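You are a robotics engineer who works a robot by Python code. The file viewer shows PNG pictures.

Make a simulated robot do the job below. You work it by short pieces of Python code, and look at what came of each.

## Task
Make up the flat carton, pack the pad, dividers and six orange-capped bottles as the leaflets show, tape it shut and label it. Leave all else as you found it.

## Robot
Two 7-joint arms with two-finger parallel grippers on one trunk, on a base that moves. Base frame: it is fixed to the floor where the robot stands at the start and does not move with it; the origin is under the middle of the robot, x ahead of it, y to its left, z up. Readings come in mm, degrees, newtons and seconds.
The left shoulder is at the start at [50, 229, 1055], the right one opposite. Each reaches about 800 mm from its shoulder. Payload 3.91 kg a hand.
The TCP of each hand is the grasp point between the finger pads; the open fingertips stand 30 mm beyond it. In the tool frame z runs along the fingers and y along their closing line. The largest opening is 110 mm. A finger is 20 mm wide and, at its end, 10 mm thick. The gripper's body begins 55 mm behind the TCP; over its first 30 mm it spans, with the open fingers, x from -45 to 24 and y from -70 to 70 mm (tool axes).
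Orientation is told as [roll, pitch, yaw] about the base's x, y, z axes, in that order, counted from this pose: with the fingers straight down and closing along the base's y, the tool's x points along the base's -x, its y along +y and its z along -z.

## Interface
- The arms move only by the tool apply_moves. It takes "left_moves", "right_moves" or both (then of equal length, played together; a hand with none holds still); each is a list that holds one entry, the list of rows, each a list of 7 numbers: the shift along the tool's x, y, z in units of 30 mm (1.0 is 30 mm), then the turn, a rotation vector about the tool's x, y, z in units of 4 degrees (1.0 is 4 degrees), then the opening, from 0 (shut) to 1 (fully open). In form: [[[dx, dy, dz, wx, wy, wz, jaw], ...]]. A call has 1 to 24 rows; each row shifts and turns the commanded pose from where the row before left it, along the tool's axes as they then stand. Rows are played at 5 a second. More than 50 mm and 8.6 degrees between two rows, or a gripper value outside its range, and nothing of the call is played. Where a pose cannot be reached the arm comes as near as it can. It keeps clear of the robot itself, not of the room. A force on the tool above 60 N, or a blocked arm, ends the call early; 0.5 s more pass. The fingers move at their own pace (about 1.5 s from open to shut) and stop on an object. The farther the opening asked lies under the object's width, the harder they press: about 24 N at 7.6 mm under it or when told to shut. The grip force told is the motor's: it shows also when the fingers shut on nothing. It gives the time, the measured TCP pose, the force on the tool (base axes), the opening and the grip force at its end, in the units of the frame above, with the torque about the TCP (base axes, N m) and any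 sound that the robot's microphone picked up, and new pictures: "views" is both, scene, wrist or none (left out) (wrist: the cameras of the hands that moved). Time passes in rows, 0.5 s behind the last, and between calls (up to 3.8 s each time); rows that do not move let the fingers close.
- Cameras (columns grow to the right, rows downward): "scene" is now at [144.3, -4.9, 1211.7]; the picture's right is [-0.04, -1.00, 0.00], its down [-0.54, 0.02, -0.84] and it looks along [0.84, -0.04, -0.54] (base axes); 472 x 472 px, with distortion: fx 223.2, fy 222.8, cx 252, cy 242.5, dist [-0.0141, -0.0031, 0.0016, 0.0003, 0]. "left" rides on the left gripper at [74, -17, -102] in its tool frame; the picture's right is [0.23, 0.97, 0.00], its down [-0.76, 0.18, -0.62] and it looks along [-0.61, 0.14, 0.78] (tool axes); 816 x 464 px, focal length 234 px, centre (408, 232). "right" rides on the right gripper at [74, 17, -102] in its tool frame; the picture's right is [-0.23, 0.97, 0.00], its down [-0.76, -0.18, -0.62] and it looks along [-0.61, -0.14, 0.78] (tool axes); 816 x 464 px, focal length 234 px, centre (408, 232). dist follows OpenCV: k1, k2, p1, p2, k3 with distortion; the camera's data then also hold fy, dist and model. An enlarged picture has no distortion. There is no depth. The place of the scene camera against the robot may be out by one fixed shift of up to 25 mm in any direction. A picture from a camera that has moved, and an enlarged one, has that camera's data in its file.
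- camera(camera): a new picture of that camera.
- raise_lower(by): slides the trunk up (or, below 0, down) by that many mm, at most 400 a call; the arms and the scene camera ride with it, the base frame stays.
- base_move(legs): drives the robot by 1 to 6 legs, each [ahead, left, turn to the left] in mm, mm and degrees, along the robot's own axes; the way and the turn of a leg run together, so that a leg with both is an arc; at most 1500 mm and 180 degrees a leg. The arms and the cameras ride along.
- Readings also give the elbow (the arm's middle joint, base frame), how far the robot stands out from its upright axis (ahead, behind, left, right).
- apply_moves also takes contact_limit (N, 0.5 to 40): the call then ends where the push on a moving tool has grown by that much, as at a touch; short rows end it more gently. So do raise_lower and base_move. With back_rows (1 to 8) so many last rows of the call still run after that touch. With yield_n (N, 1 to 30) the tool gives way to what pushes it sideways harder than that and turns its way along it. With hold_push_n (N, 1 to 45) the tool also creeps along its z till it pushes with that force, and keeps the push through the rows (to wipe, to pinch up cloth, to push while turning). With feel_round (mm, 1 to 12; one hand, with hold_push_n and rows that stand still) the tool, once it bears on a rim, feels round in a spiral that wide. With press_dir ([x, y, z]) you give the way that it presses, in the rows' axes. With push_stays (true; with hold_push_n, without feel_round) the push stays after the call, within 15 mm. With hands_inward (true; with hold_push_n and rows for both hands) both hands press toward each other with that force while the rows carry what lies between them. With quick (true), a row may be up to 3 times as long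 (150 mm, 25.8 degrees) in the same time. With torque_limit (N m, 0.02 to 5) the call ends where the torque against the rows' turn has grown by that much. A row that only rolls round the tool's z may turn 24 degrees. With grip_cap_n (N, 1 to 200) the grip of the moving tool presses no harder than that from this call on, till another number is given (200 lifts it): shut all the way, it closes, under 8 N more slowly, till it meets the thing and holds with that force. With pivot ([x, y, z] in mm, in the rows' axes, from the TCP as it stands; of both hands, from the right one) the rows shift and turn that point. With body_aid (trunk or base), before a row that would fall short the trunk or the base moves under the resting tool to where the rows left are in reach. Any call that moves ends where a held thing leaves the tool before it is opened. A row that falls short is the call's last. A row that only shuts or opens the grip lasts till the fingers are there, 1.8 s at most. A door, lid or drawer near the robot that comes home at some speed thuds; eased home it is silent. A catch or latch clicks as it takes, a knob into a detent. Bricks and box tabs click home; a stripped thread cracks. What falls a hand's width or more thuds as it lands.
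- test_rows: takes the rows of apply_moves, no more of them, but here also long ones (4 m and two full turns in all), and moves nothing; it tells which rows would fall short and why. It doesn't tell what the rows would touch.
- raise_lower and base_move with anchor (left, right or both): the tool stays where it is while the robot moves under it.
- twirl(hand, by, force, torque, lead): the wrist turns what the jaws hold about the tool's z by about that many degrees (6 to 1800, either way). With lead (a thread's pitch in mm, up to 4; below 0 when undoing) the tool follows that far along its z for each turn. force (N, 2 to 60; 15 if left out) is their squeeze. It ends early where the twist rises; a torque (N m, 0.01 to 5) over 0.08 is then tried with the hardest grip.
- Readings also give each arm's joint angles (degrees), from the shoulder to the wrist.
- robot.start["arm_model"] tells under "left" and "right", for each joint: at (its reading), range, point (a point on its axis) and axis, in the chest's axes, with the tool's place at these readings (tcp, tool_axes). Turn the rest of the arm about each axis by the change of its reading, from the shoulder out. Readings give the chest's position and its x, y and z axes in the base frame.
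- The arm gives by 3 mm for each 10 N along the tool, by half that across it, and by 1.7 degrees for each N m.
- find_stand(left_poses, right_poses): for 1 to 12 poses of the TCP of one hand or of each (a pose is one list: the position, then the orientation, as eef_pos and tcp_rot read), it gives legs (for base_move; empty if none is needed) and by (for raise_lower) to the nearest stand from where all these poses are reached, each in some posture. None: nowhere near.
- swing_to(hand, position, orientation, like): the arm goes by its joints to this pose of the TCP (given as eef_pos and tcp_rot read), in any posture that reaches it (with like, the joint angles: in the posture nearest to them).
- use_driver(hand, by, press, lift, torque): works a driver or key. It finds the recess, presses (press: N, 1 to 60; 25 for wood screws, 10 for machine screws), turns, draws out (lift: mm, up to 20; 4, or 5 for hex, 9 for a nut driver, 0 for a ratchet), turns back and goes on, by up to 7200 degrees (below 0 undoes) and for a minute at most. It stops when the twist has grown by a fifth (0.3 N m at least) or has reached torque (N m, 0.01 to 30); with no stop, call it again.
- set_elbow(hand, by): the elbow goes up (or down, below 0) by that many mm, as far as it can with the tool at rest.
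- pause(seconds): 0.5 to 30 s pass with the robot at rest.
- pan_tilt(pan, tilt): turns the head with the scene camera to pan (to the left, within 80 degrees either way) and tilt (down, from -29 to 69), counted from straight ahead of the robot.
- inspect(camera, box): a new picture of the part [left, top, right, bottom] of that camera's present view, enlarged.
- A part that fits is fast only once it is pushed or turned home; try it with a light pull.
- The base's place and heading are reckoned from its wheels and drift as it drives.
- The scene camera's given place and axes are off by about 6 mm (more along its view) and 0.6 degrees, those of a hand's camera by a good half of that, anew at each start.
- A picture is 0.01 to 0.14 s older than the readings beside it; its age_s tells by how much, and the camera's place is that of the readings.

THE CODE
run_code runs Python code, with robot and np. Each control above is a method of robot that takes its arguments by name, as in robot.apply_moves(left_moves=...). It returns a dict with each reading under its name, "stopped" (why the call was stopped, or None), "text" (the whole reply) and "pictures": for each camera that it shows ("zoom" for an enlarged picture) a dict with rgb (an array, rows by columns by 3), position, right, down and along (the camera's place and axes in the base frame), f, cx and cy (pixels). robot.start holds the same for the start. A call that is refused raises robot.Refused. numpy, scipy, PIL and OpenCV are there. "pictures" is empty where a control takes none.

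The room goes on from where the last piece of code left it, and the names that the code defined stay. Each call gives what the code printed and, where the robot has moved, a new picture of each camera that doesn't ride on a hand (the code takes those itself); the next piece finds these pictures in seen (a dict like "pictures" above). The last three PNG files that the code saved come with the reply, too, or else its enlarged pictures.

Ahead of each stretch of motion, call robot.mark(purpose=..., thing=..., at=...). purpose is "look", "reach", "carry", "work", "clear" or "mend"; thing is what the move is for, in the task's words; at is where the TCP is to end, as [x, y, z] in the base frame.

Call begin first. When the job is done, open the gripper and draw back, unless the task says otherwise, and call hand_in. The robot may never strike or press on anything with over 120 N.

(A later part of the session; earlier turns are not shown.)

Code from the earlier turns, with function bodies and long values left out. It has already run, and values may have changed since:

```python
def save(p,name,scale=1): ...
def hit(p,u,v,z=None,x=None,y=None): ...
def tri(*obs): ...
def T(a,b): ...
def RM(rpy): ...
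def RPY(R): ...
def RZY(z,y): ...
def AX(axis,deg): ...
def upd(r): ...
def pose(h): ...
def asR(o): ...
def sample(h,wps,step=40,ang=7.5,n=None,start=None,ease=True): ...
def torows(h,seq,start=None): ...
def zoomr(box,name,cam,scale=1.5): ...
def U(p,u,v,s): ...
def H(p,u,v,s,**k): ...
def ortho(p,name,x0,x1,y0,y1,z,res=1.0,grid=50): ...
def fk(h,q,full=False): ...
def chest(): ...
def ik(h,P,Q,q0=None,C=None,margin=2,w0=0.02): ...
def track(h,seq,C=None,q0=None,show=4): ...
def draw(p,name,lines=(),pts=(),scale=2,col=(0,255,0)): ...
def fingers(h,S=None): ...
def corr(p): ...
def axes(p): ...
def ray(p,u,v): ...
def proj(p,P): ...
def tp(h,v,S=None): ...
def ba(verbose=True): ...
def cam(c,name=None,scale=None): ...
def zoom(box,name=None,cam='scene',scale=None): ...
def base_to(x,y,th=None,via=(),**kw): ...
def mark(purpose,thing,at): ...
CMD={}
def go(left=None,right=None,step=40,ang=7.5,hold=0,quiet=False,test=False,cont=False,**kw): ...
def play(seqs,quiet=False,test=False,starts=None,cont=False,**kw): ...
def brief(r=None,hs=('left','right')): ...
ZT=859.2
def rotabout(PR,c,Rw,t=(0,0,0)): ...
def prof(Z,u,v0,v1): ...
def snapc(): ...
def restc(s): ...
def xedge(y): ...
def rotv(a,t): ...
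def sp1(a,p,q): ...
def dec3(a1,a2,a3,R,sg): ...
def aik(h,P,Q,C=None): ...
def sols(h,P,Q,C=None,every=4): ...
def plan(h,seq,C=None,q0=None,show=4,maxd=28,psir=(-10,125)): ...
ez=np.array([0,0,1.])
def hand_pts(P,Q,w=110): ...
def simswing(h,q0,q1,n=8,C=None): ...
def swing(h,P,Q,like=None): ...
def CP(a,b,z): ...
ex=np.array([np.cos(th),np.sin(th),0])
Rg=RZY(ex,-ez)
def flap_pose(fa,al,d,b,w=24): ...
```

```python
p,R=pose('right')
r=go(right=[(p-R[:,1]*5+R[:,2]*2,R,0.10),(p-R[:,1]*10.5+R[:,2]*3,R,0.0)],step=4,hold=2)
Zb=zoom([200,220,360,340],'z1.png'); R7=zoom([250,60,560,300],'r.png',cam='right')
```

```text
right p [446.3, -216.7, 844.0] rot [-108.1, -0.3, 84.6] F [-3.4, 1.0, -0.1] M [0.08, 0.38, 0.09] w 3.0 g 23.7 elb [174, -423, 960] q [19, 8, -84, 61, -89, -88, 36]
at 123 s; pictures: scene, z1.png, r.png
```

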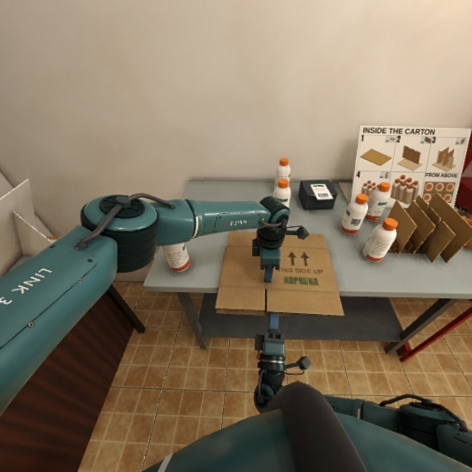

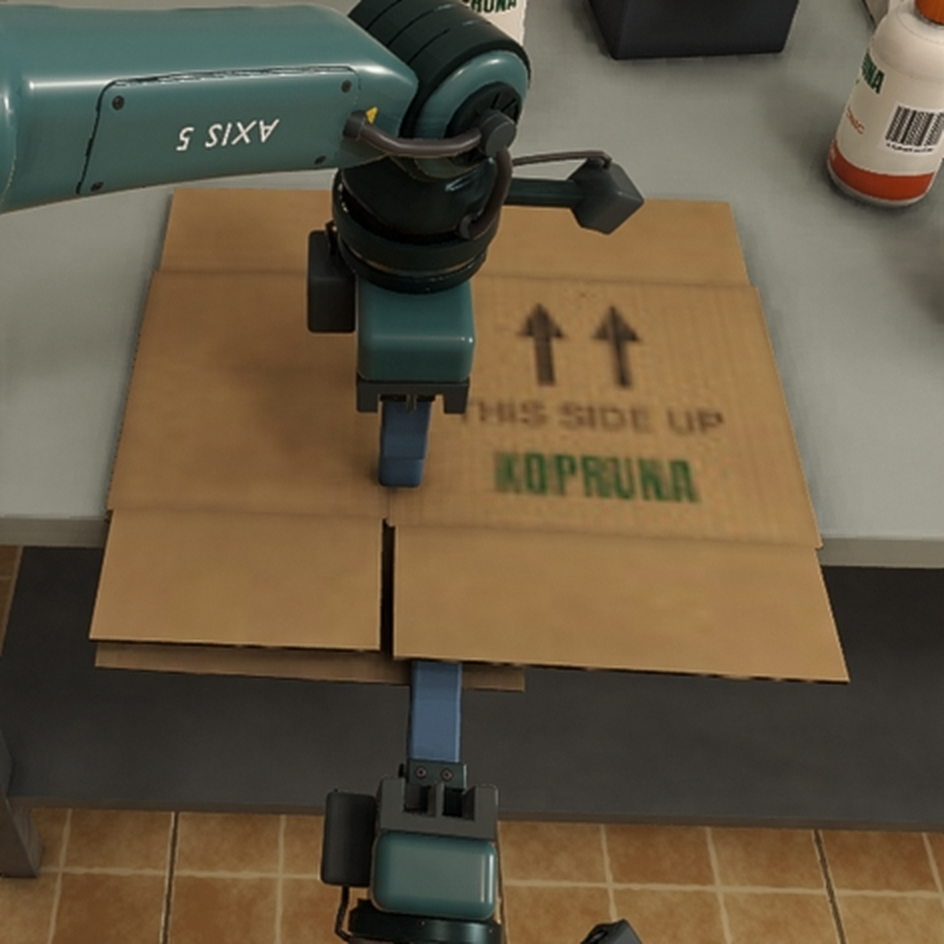

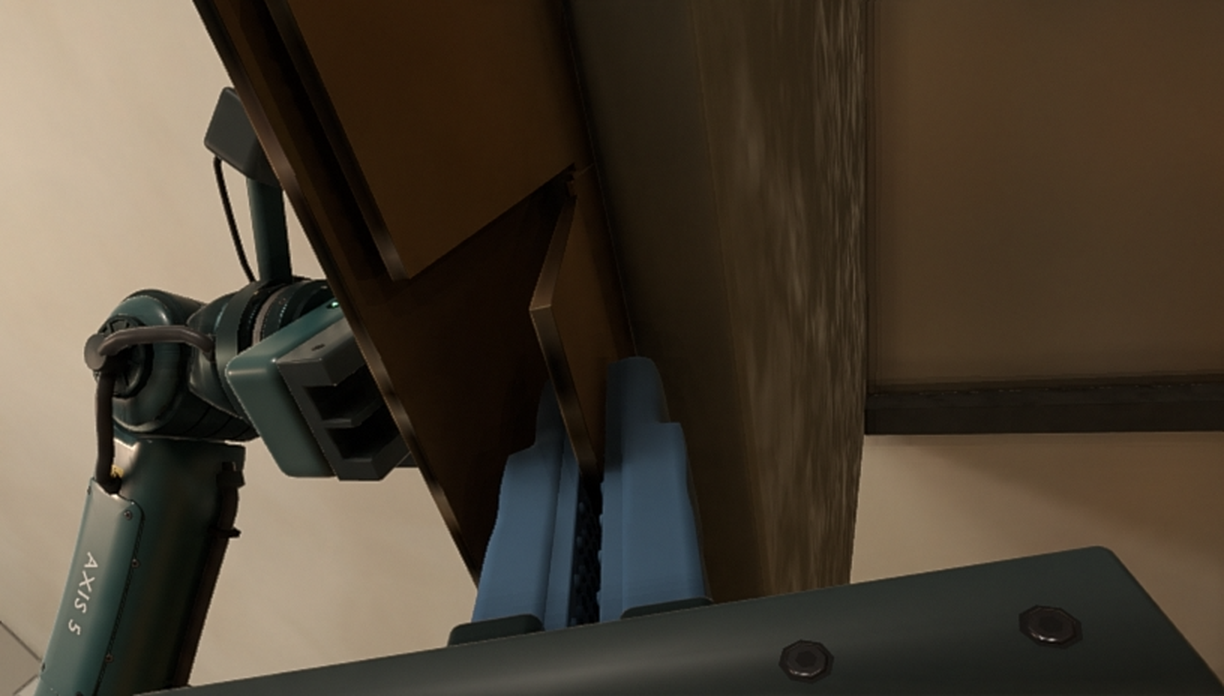

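```python
cl,cr=H(Zb,107,509,2,z=867),H(Zb,822,546,2,z=871); a,b=H(Zb,90,636,2,z=866.5),H(Zb,849,680,2,z=871.5); print(cl,cr,a,b)
print(tri(U(Zb,524,688,2),U(R7,531,310,1.5)))
a2,b2=H(Zb,173,187,2,z=866.5),H(Zb,728,202,2,z=871.5); print(a2,b2)
th=(np.arctan2(*((a2-a)[[1,0]]))+np.arctan2(*((b2-b)[[1,0]])))/2; print(np.degrees(th))
ex=np.array([np.cos(th),np.sin(th),0]); ey=np.cross(ez,ex)
K0=cr+ey*133.5; K0[2]=ZT+3.5; print('knee',K0,'left fold',(cl-K0)@ey,(cl-K0)@ex,'tcp',(pose('right')[0]-K0)@ex,(pose('right')[0]-K0)@ey)
mark('work','carton',CP(-50,0,905))
Rl=RM([0,0,90+np.degrees(th)])
g1=rotabout(pose('right'),K0-[0,0,1.5],AX(ey,13))
r=go(left=[([553,-200,915],Rl,0.4),(CP(35,190,918),Rl,0.15),(CP(32,216,910),Rl,0.15)],right=[(g1[0],g1[1],0)],step=25,hold=1)
Zb=zoom([180,200,360,350],'z1.png'); R7=cam('right','r.png')
```

```text
[515.1 -62.7 867. ] [ 490.6 -395.3  871. ] [449.3 -61.9 866.5] [ 424.5 -387.9  871.5]
(array([ 434.6, -252.8,  844.6]), [1.3, 1.3])
[743.5 -78.8 866.5] [ 723.5 -406.   871.5]
-3.3744233873059457
knee [ 498.5 -262.1  862.7] left fold 200.0050805737255 4.818925363855811 tcp -54.776711963138716 42.2301983785129
left p [539.4, -48.2, 902.8] rot [-0.1, 0.0, 86.2] F [-0.1, -0.7, -0.3] M [-0.02, 0.02, 0.0] w 16.6 g 0.1 elb [365, 165, 1221] q [84, 24, -112, 77, -90, 65, -39]
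right p [445.3, -216.2, 858.8] rot [-96.2, 0.2, 84.3] F [-1.0, 0.3, -0.2] M [0.08, 0.02, -0.04] w 3.0 g 24.4 elb [172, -455, 968] q [18, 14, -82, 78, -78, -82, 23]
at 126 s; pictures: scene, z1.png, r.png
```

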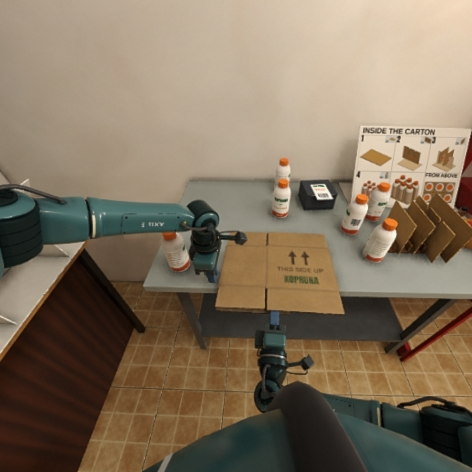

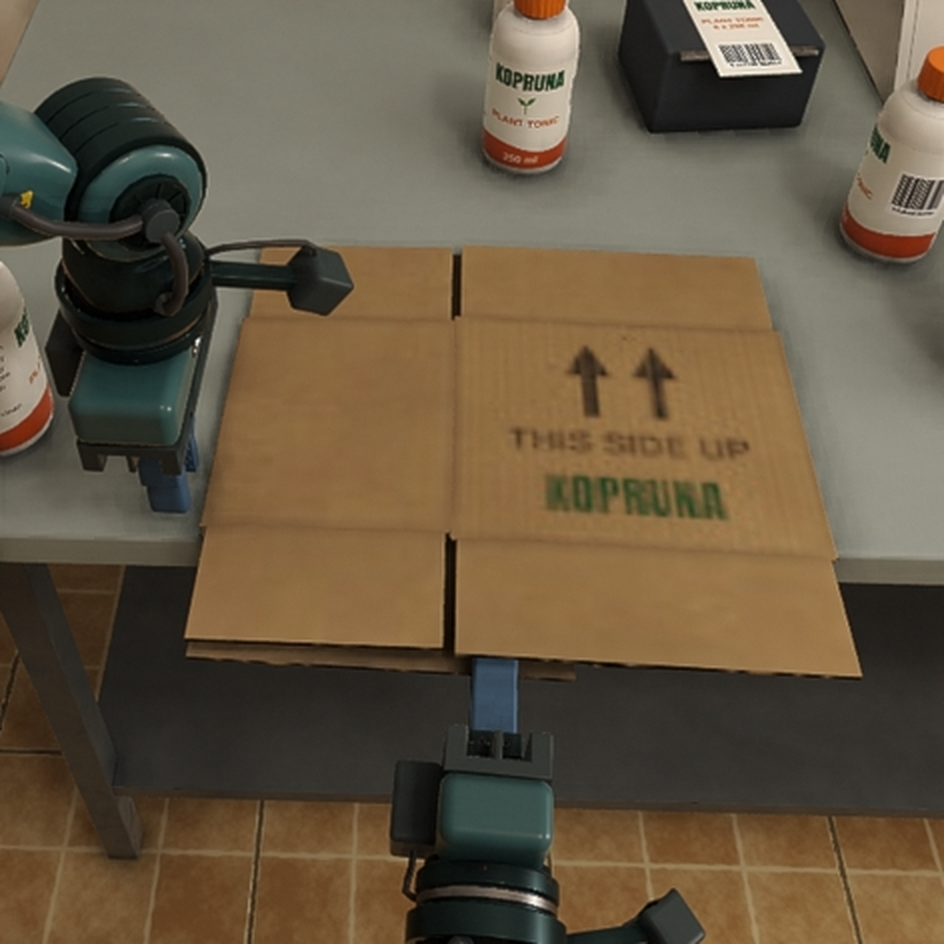

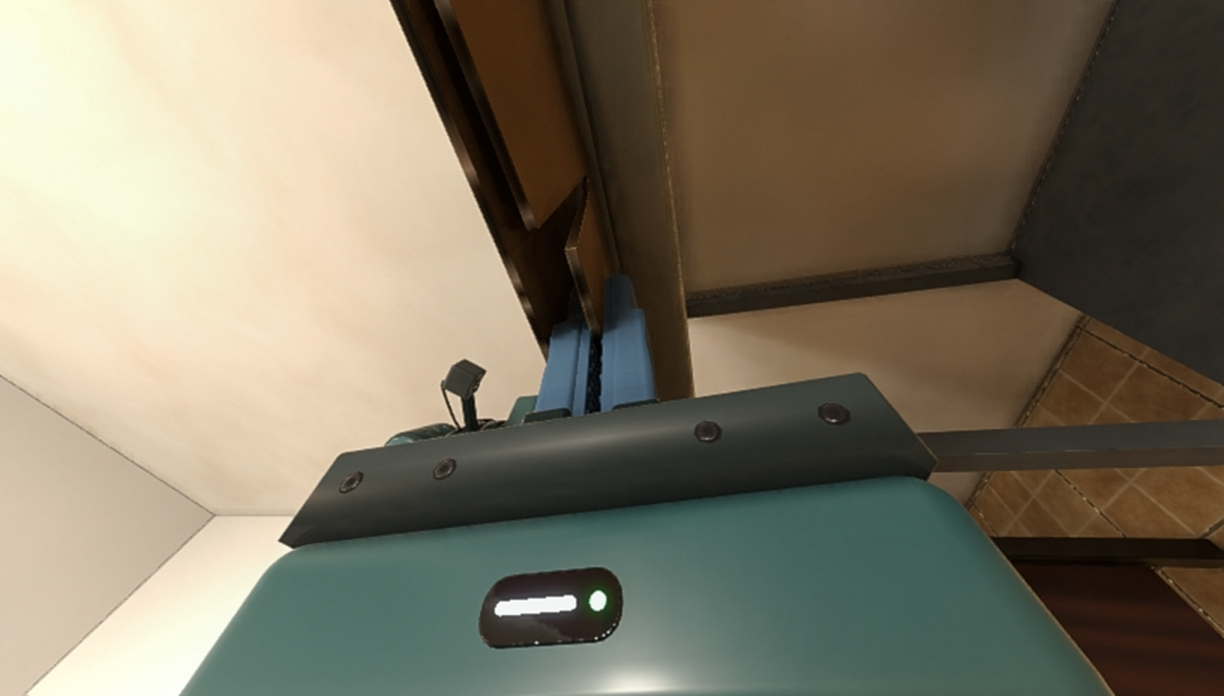

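```python
G0=CMD['right']
def Gphi(a): return rotabout(G0,K0,AX(ex,a))
r=go(right=[Gphi(6),Gphi(12)],ang=2.5,cont=True,hold=3)
Zb=zoom([180,200,360,350],'z1.png'); R7=cam('right','r.png')
```

```text
right p [444.9, -216.7, 868.9] rot [-95.6, -11.1, 84.3] F [-0.7, 0.2, -0.3] M [-0.32, 0.0, -0.03] w 2.8 g 23.7 elb [173, -457, 964] q [17, 14, -80, 81, -78, -82, 31]
at 128 s; pictures: scene, z1.png, r.png
```

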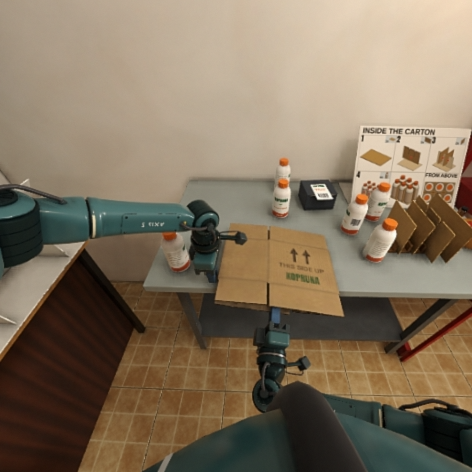

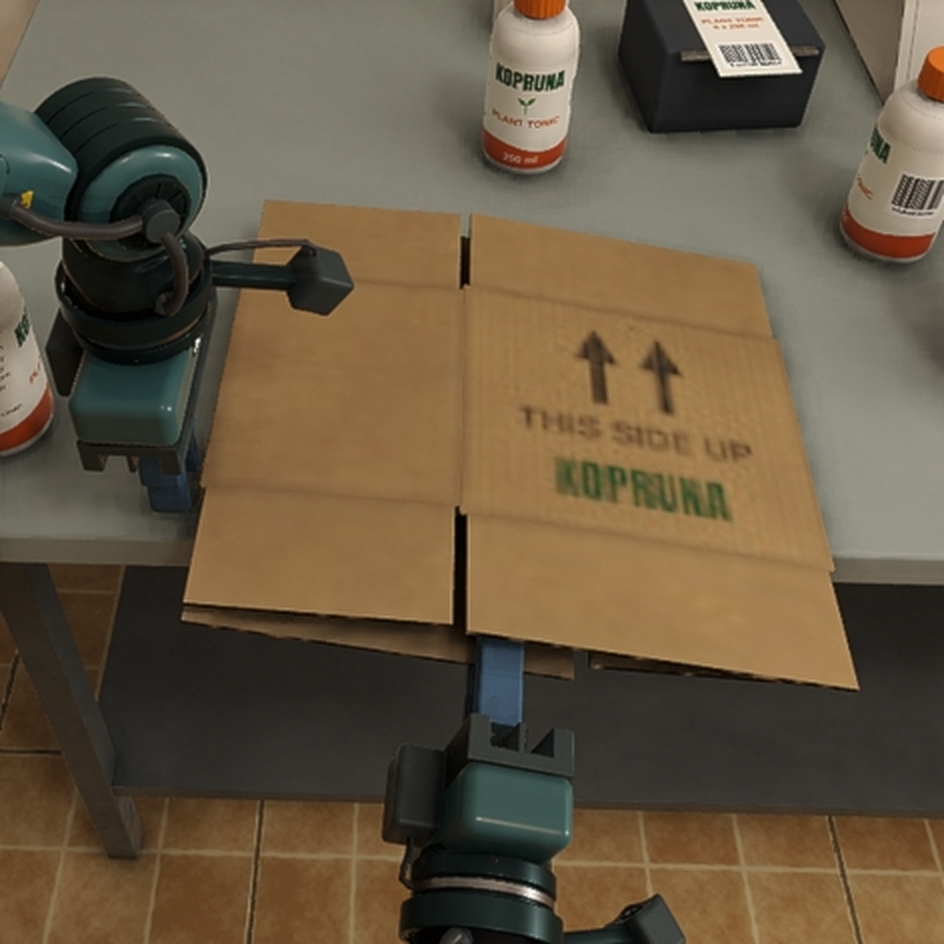

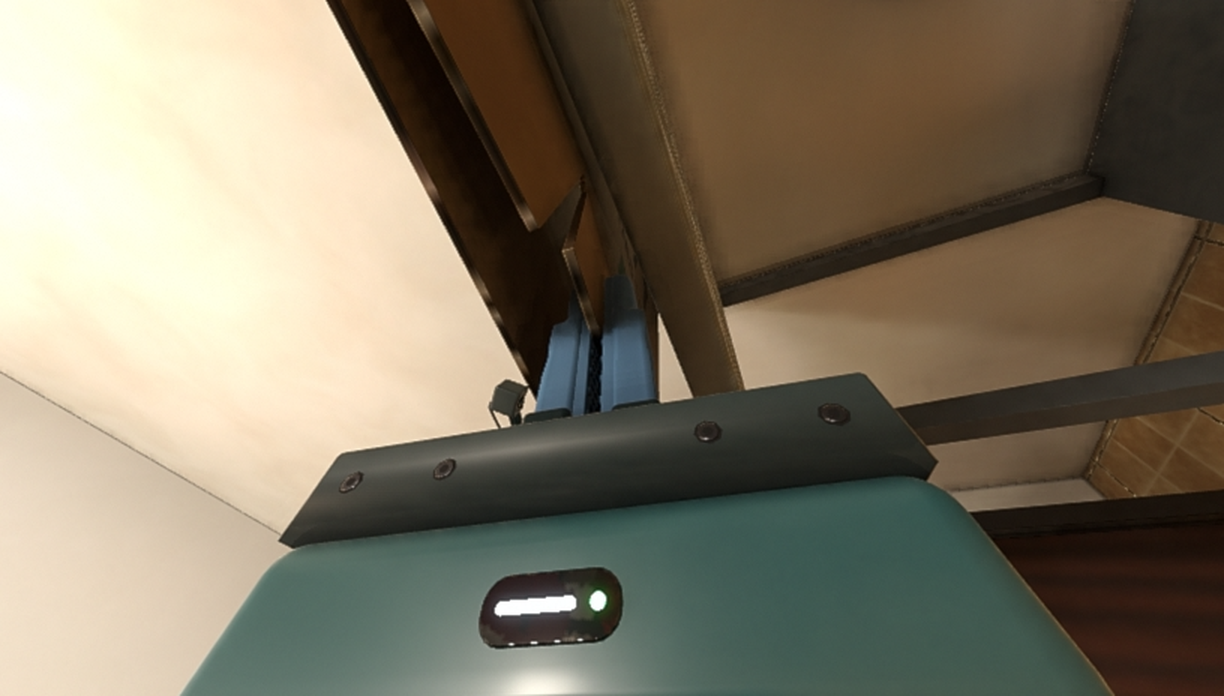

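```python
def Lphi(a,gap):
    ar=np.radians(a); F=K0+200*(ey*np.cos(ar)+ez*np.sin(ar))+ex*36
    off=3.8*np.sin(min(ar,np.pi/2))+(22*np.tan(ar-np.pi/2) if a>90 else 0)
    return (F+ey*(10+off+gap)+ez*8,Rl)
def both_phi(angs,gap,**kw):
    gs=np.broadcast_to(gap,len(angs))
    return play({'left':[(*Lphi(a,g),0.15) for a,g in zip(angs,gs)],'right':[(*Gphi(a),0) for a in angs]},**kw)
r=both_phi([13,15,18,21,24,24,24],4,cont='right')
Zb=zoom([180,170,360,350],'z1.png'); R7=cam('right','r.png')
```

```text
left p [545.8, -64.9, 953.0] rot [-0.1, 0.0, 86.7] F [0.7, -1.1, 0.5] M [-0.01, -0.01, -0.01] w 16.6 g 0.0 elb [372, 154, 1245] q [89, 22, -110, 78, -87, 70, -38]
right p [444.7, -219.5, 876.6] rot [-95.6, -22.7, 84.7] F [0.5, 0.4, 1.0] M [-0.51, -0.03, 0.06] w 3.9 g 24.5 elb [166, -460, 963] q [17, 14, -79, 83, -78, -82, 40]
at 130 s; pictures: scene, z1.png, r.png
```

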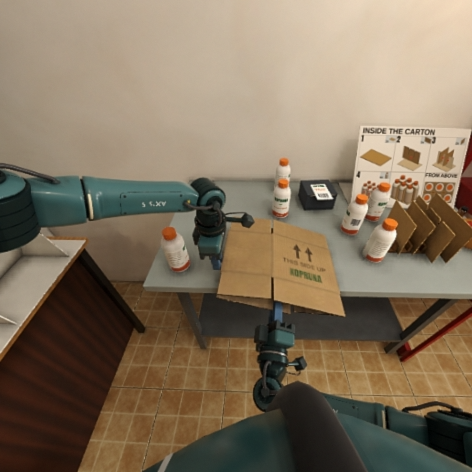

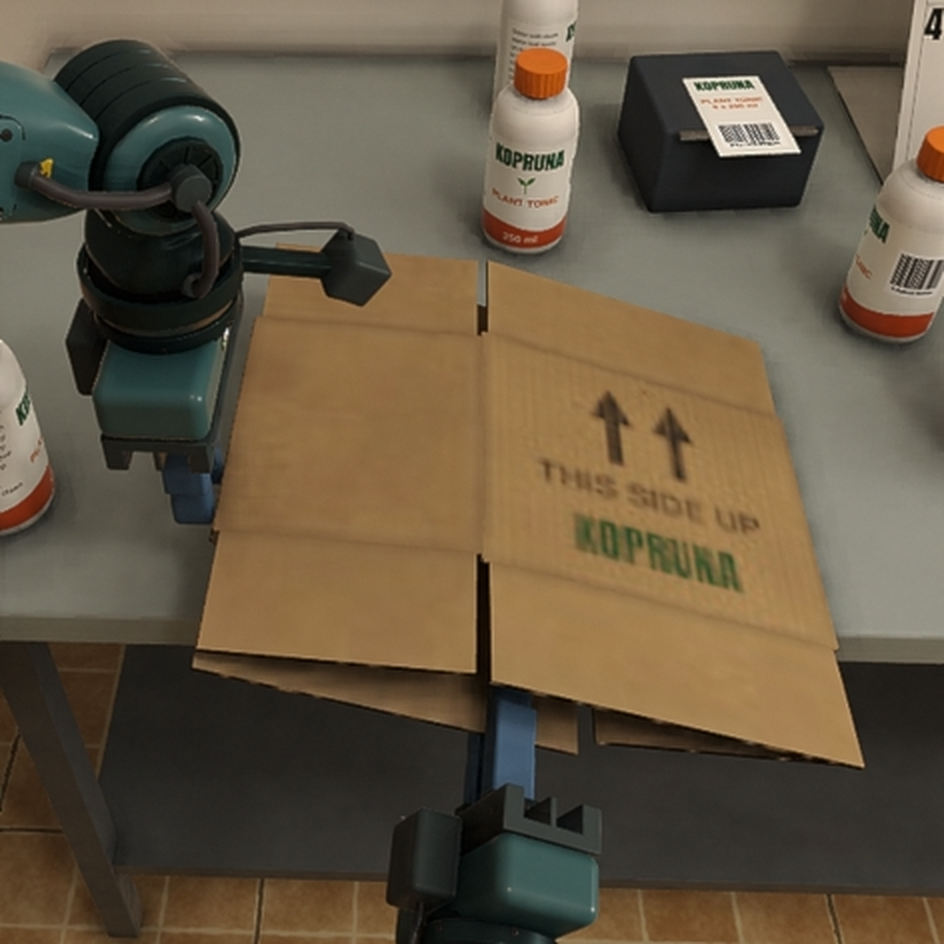

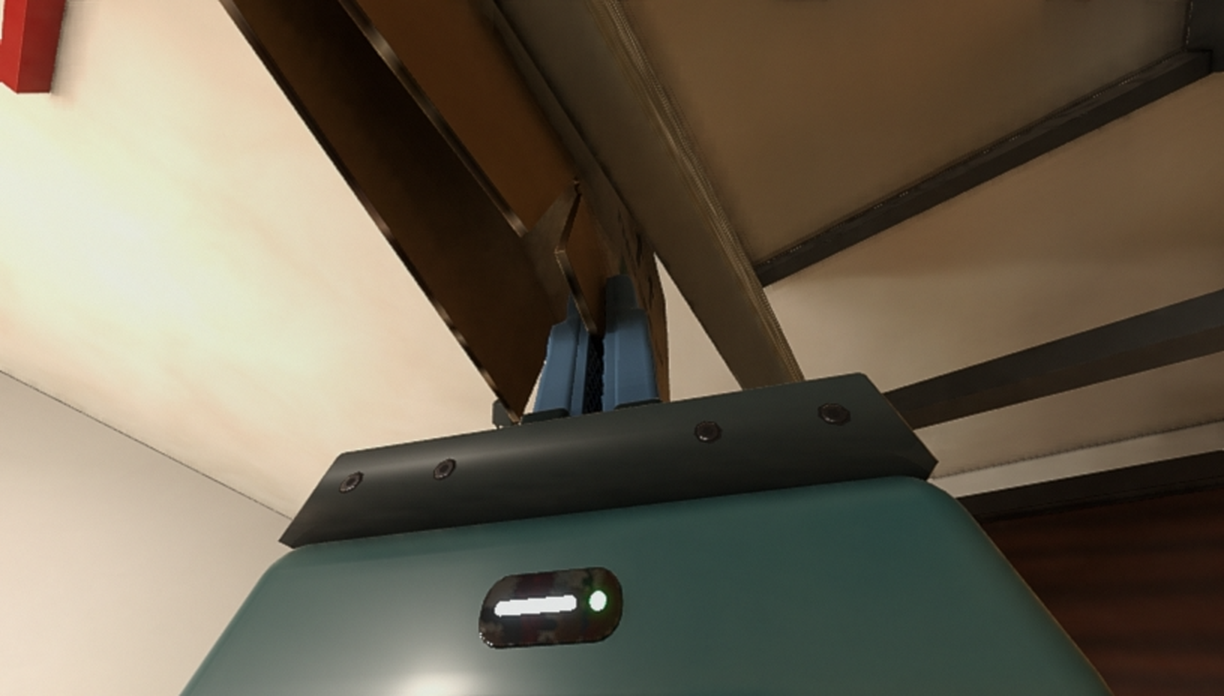

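```python
def Lphi(a,gap,dz=0):
    ar=np.radians(a); F=K0+196.5*(ey*np.cos(ar)+ez*np.sin(ar))-ex*24
    off=3.8*np.sin(min(ar,np.pi/2))+(22*np.tan(ar-np.pi/2) if a>90 else 0)
    return (F+ey*(10+off+gap)+ez*(8+dz),Rl)
go(left=[(Lphi(20,10,-3)[0]+ex*30,Rl),Lphi(20,6,-6),Lphi(20,-5,-6)],step=14,quiet=True)
angs=[24,25,27,30,33,37,41,45,45]
r=play({'left':[(*Lphi(a-(2.5 if i==0 else 0),-5,-6),0.15) for i,a in enumerate(angs)],'right':[(*Gphi(a),0) for a in angs]},cont=True)
Zb=zoom([180,150,360,350],'z1.png'); R7=cam('right','r.png')
```

```text
left p [486.1, -111.2, 1003.4] rot [-0.3, -0.3, 86.7] F [0.0, 7.5, 1.5] M [-0.02, 0.02, -0.1] w 16.4 g 0.0 elb [370, 151, 1280] q [96, 22, -108, 94, -86, 74, -23]
right p [445.4, -228.9, 891.1] rot [-94.3, -44.8, 83.3] F [-0.2, -7.2, 0.3] M [0.06, -0.07, -0.1] w 2.8 g 24.2 elb [161, -467, 961] q [15, 16, -76, 88, -76, -82, 58]
at 134 s; pictures: scene, z1.png, r.png
```

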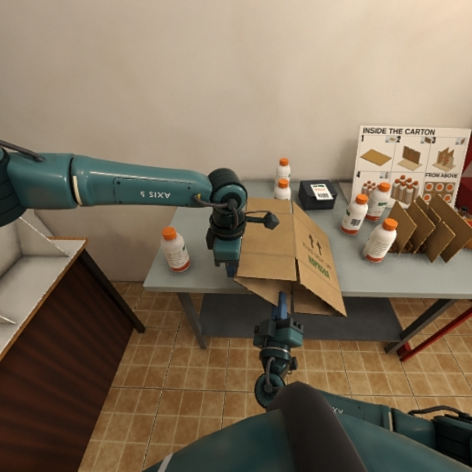

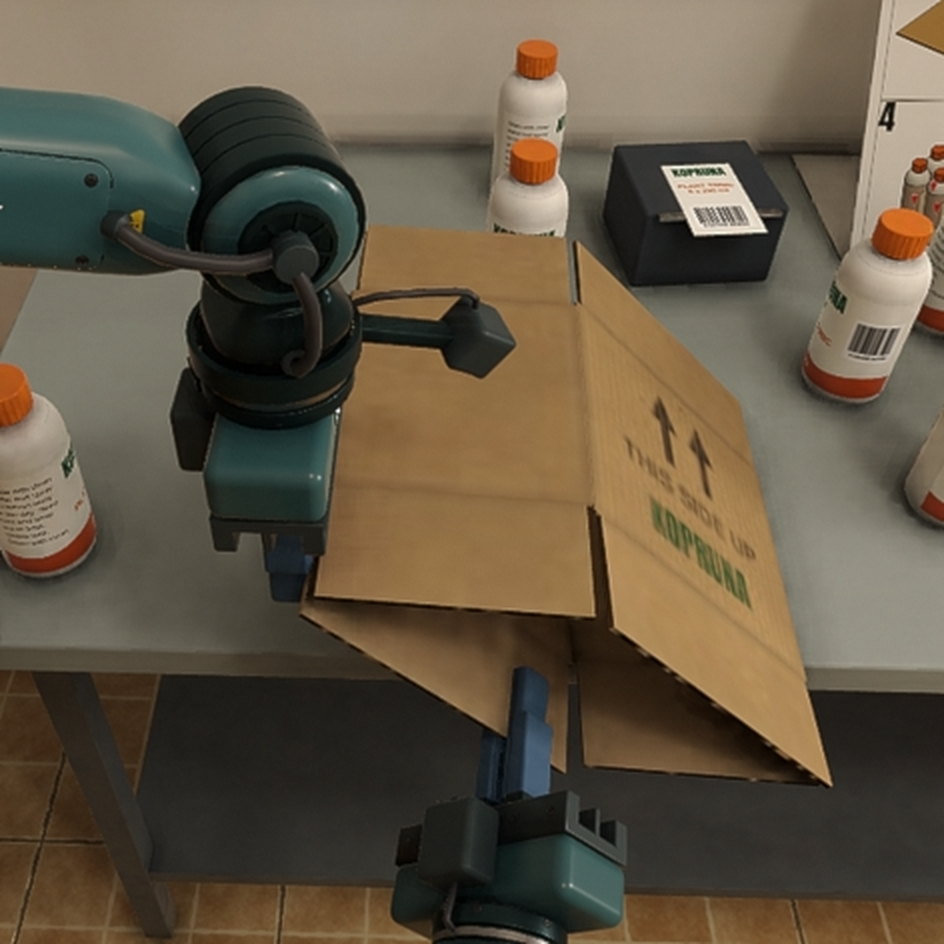

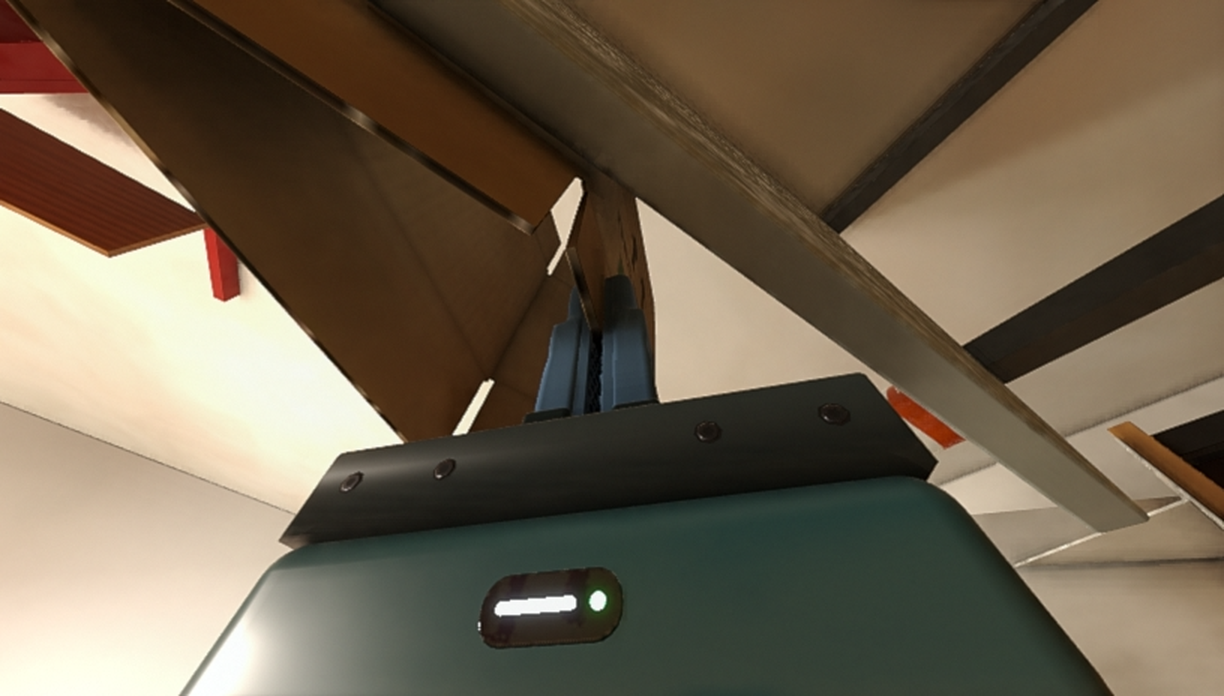

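```python
def Lphi2(a,gap):
    ar=np.radians(a); F=K0+196.5*(ey*np.cos(ar)+ez*np.sin(ar))-ex*24
    off=3.8*np.sin(min(ar,np.pi/2))+(28*np.tan(ar-np.pi/2) if a>90 else 0)
    return (F+ey*(10+off+gap)+ez*2,Rl)
angs=[49,54,59,64,69,74,79,84,89,94,98,102,106,110,110,110]
r=play({'left':[(*Lphi2(a,-4.5),0.15) for a in angs],'right':[(*Gphi(a),0) for a in angs]},cont=True)
Zb=zoom([180,130,400,350],'z1.png'); R7=cam('right','r.png')
```

```text
left p [474.3, -305.7, 1049.0] rot [-0.3, -0.7, 86.7] F [0.7, 2.8, 1.6] M [0.08, 0.02, -0.08] w 16.4 g 0.0 elb [375, -24, 1284] q [96, -12, -102, 64, -79, 81, -19]
right p [440.2, -270.4, 906.3] rot [82.2, -69.7, -91.2] F [-0.3, -5.0, -0.3] M [0.24, -0.09, -0.1] w 2.8 g 23.8 elb [130, -510, 969] q [9, 24, -68, 102, -71, -75, 116]
at 137 s; pictures: scene, z1.png, r.png
```

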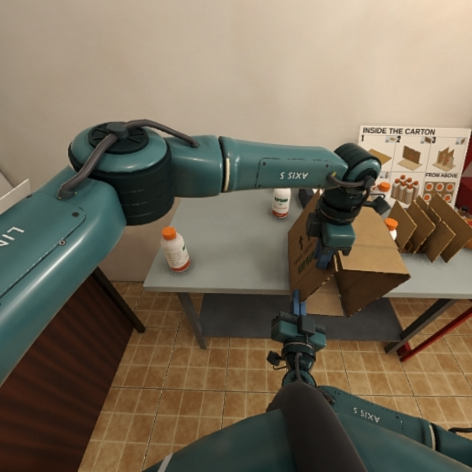

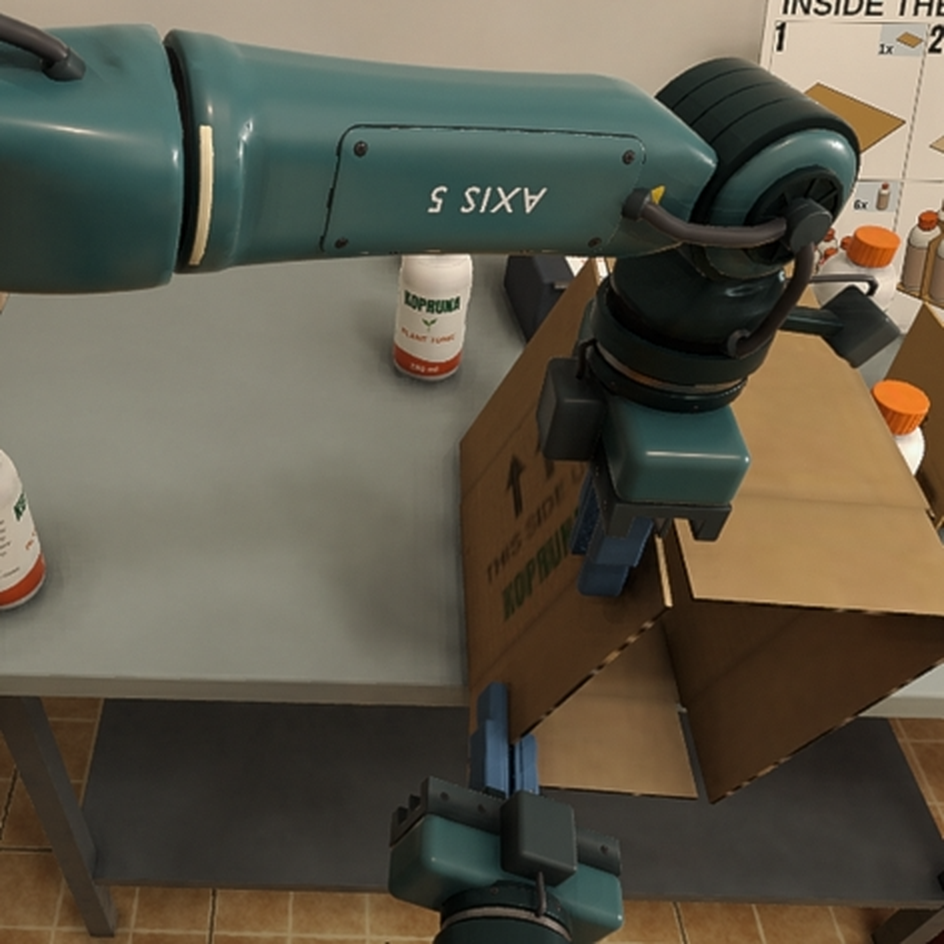

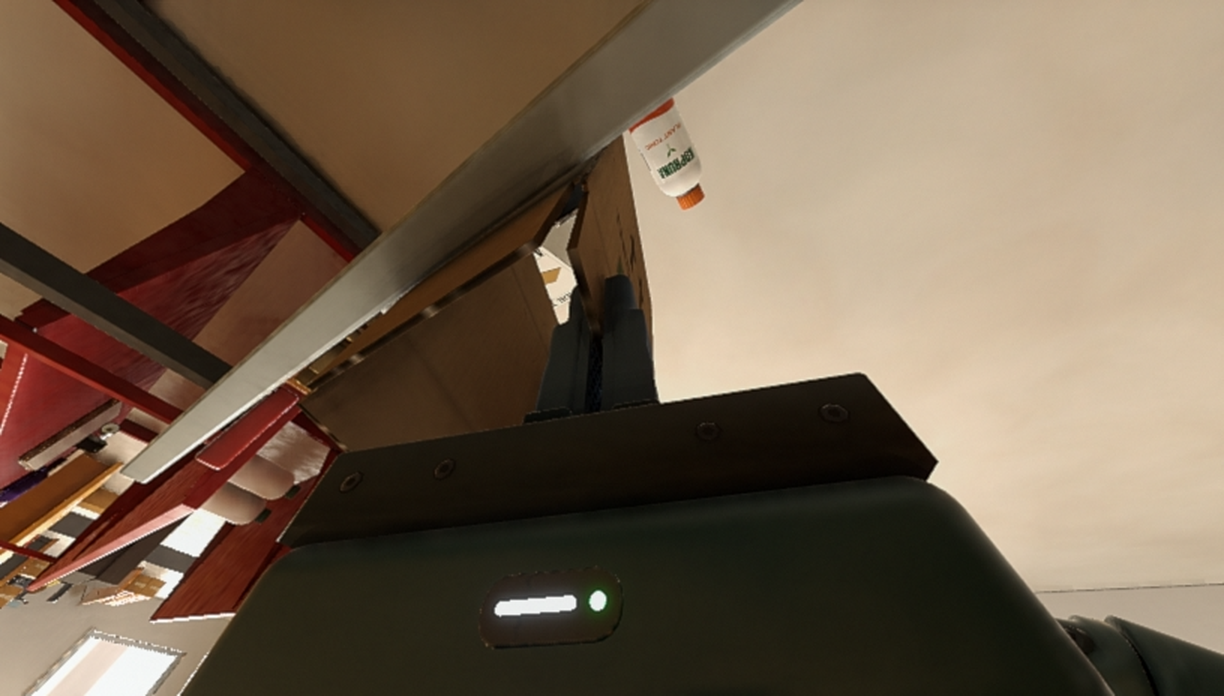

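```python
angs=[106,101,96,92,90,90,90]; gaps=[-2,4,12,25,45,65,80]
r=play({'left':[(*Lphi2(a,g),0.15) for a,g in zip(angs,gaps)],'right':[(*Gphi(a),0) for a in angs]},cont=True)
r=upd(robot.pause(seconds=0.5)); brief(r,['right'])
Zb=zoom([220,150,420,350],'z1.png'); R7=cam('right','r.png')
```

```text
left p [480.7, -166.9, 1060.8] rot [-0.1, -0.3, 86.6] F [-0.4, 0.4, 0.8] M [0.0, 0.01, 0.01] w 16.5 g 0.2 elb [375, 110, 1304] q [100, 14, -104, 89, -80, 79, -20]
right p [442.0, -253.2, 906.4] rot [-24.8, -89.0, 15.9] F [-0.2, 1.1, 1.0] M [-0.16, 0.06, -0.01] w 2.8 g 23.8 elb [137, -496, 966] q [11, 21, -70, 99, -73, -77, 96]
right p [442.0, -253.4, 906.3] rot [-25.3, -88.9, 16.5] F [0.0, -0.2, 0.1] M [-0.23, 0.02, 0.03] w 2.8 g 24.2 elb [137, -496, 966] q [11, 21, -70, 99, -73, -77, 96]
at 140 s; pictures: scene, z1.png, r.png
```

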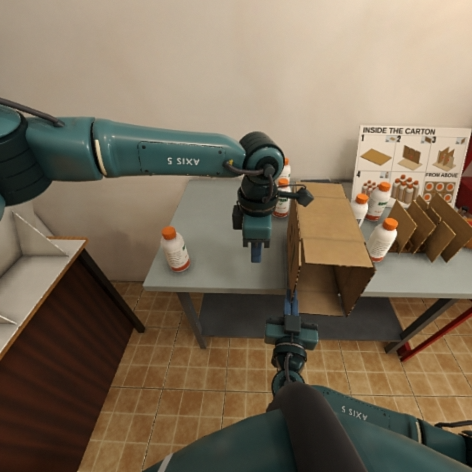

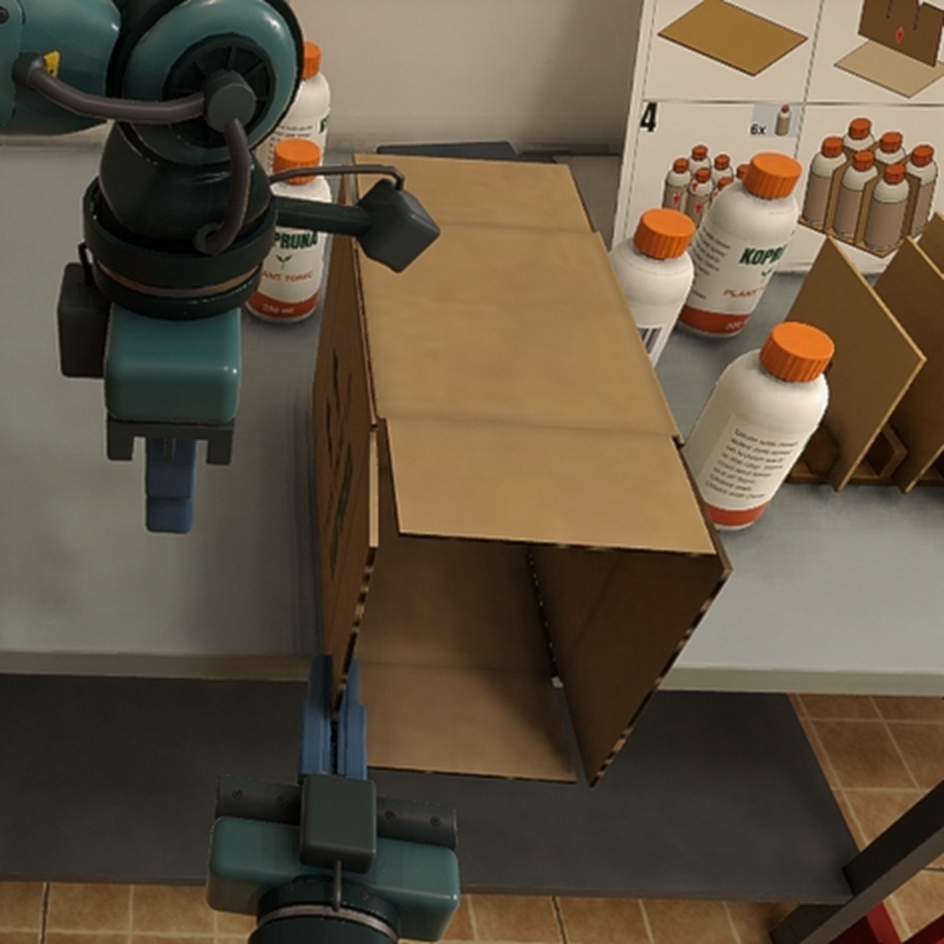

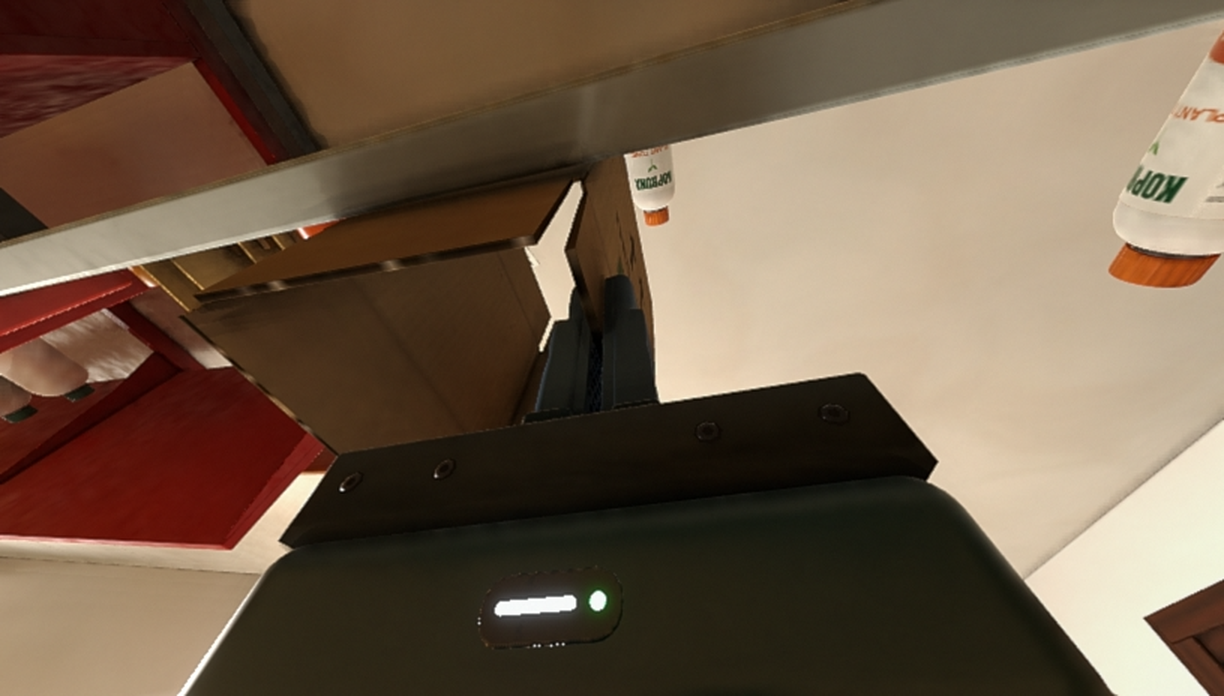

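```python
r=go(right=[Gphi(79)],ang=4,cont=True,hold=4)
```

```text
right p [443.4, -245.6, 905.8] rot [-89.6, -78.3, 80.5] F [-0.5, -0.8, 0.7] M [-0.14, 0.05, -0.01] w 2.8 g 24.0 elb [147, -491, 968] q [13, 20, -72, 97, -73, -79, 86]
at 141 s; pictures: scene
```

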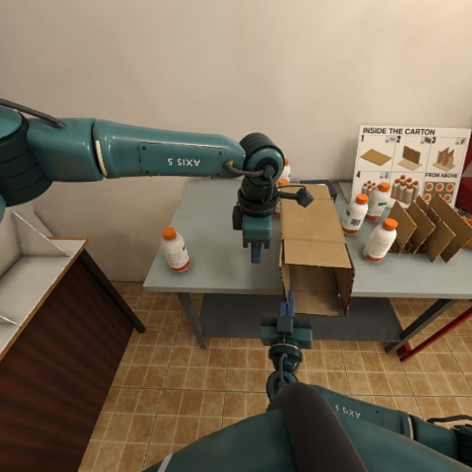

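```python
shift=np.array([4.5,130,0]); G0=(G0[0]+shift,G0[1]); K0=K0+shift
def Lphi3(a,gap,rho=168):
    ar=np.radians(a); n=ey*np.sin(ar)-ez*np.cos(ar)
    return (K0+rho*(ey*np.cos(ar)+ez*np.sin(ar))-ex*24+n*(3.8+gap)+ey*10+ez*30,Rl)
g=Gphi(88)
go(left=[Lphi3(88,6)],right=[(g[0]+[0,0,1],g[1])],step=25,cont=True,quiet=True)
angs=[93,99,105,111,117,123,129,135,140,140,140]
r=play({'left':[(*Lphi3(a,-3),0.15) for a in angs],'right':[(*Gphi(a),0) for a in angs]},cont=True,contact_limit=14)
Zb=zoom([160,150,400,350],'z1.png'); R7=cam('right','r.png')
```

```text
STOPPED: stopped in row 9 (left hand): the force on the tool changed by as much as was asked; the commanded pose now li
left p [475.2, -239.0, 1013.8] rot [0.1, -0.7, 86.6] F [-0.7, 1.6, 4.6] M [0.06, 0.04, -0.03] w 16.7 g 0.3 elb [385, 38, 1275] q [94, 0, -105, 78, -83, 77, -17]
right p [445.6, -158.4, 899.5] rot [84.7, -43.6, -92.3] F [0.4, -2.5, 0.3] M [0.05, -0.14, 0.0] w 2.8 g 24.8 elb [152, -418, 959] q [13, 6, -72, 87, -73, -76, 140]
at 149 s; pictures: scene, z1.png, r.png
```

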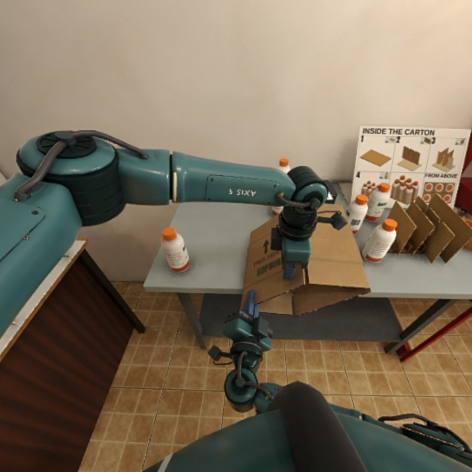

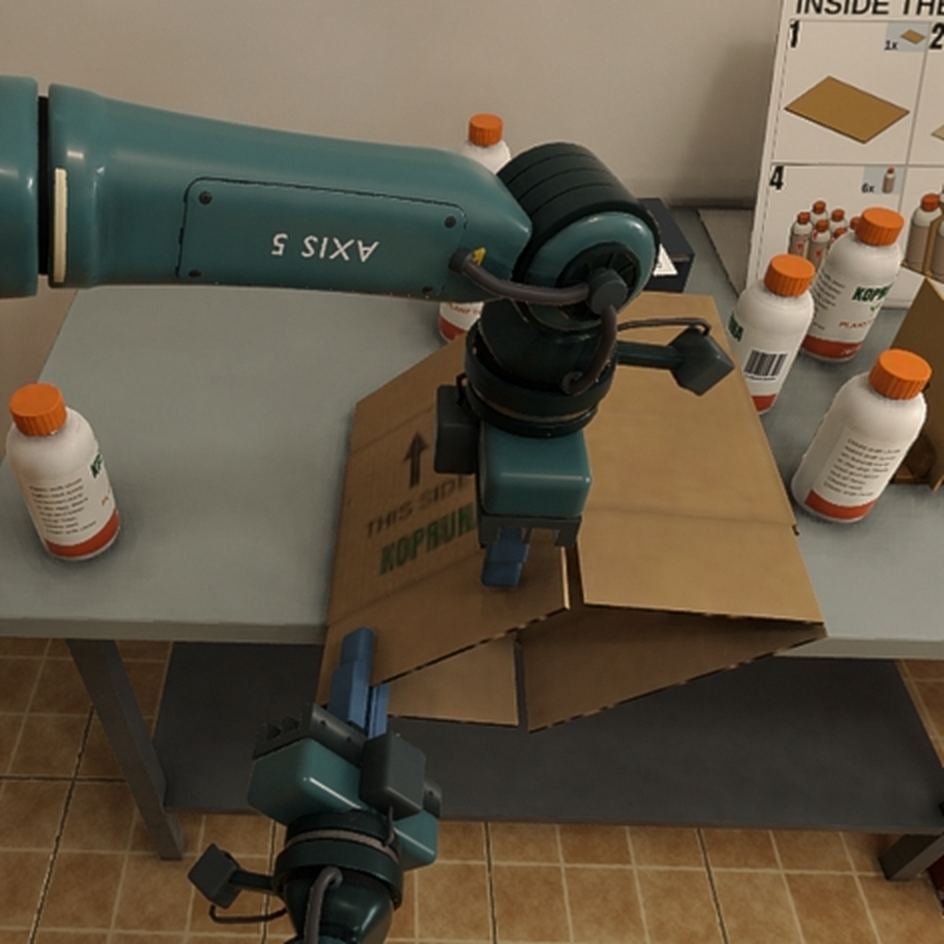

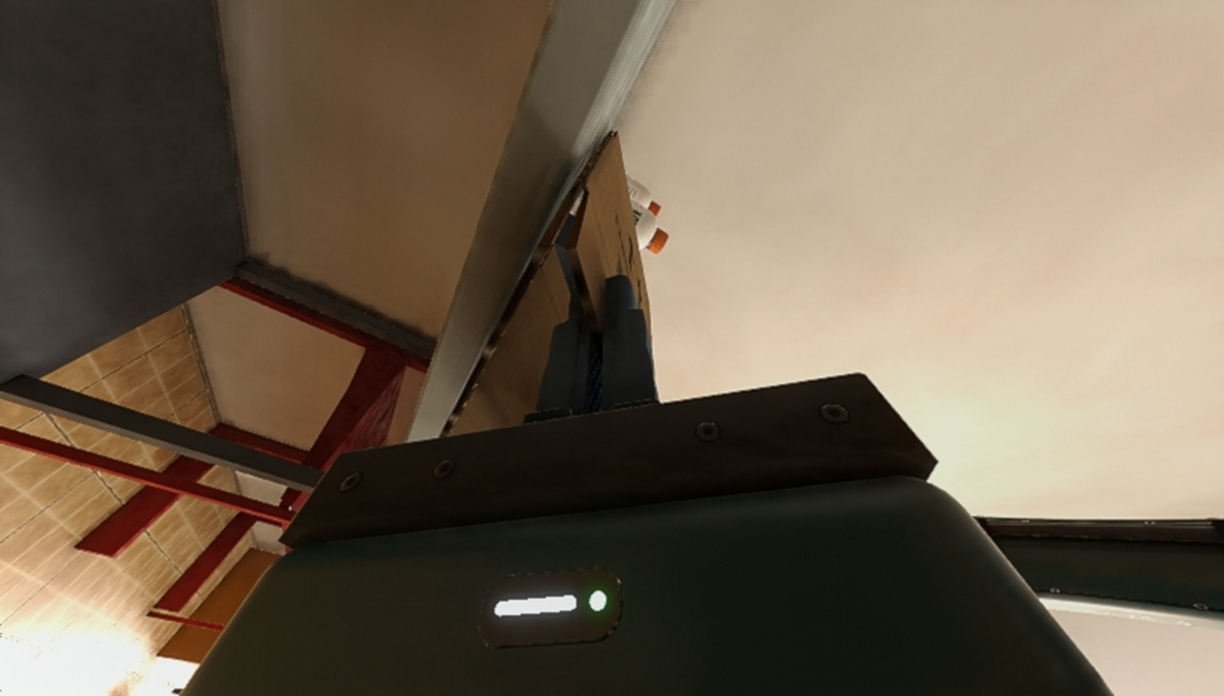

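```python
angs=[130,123,116,109,102,96,91,90,90,90,90]; gaps=[4,10,18,28,40,52,62,68,68,68,68]
r=play({'left':[(Lphi3(a,0)[0]+ey*g+ez*g*.6,Rl,0.15) for a,g in zip(angs,gaps)],'right':[(*Gphi(a),0) for a in angs]})
Zb=zoom([160,150,400,350],'z1.png')
```

```text
left p [482.8, -48.0, 1098.3] rot [0.0, 0.2, 86.5] F [0.3, 0.5, 0.9] M [0.01, 0.0, 0.03] w 16.7 g 0.0 elb [339, 216, 1317] q [104, 34, -102, 100, -79, 84, -29]
right p [447.2, -120.4, 905.7] rot [4.5, -88.2, -12.8] F [-0.2, -0.3, 3.2] M [-0.09, -0.18, 0.02] w 2.8 g 23.7 elb [176, -376, 966] q [18, -1, -77, 78, -72, -83, 96]
at 152 s; pictures: scene, z1.png
```

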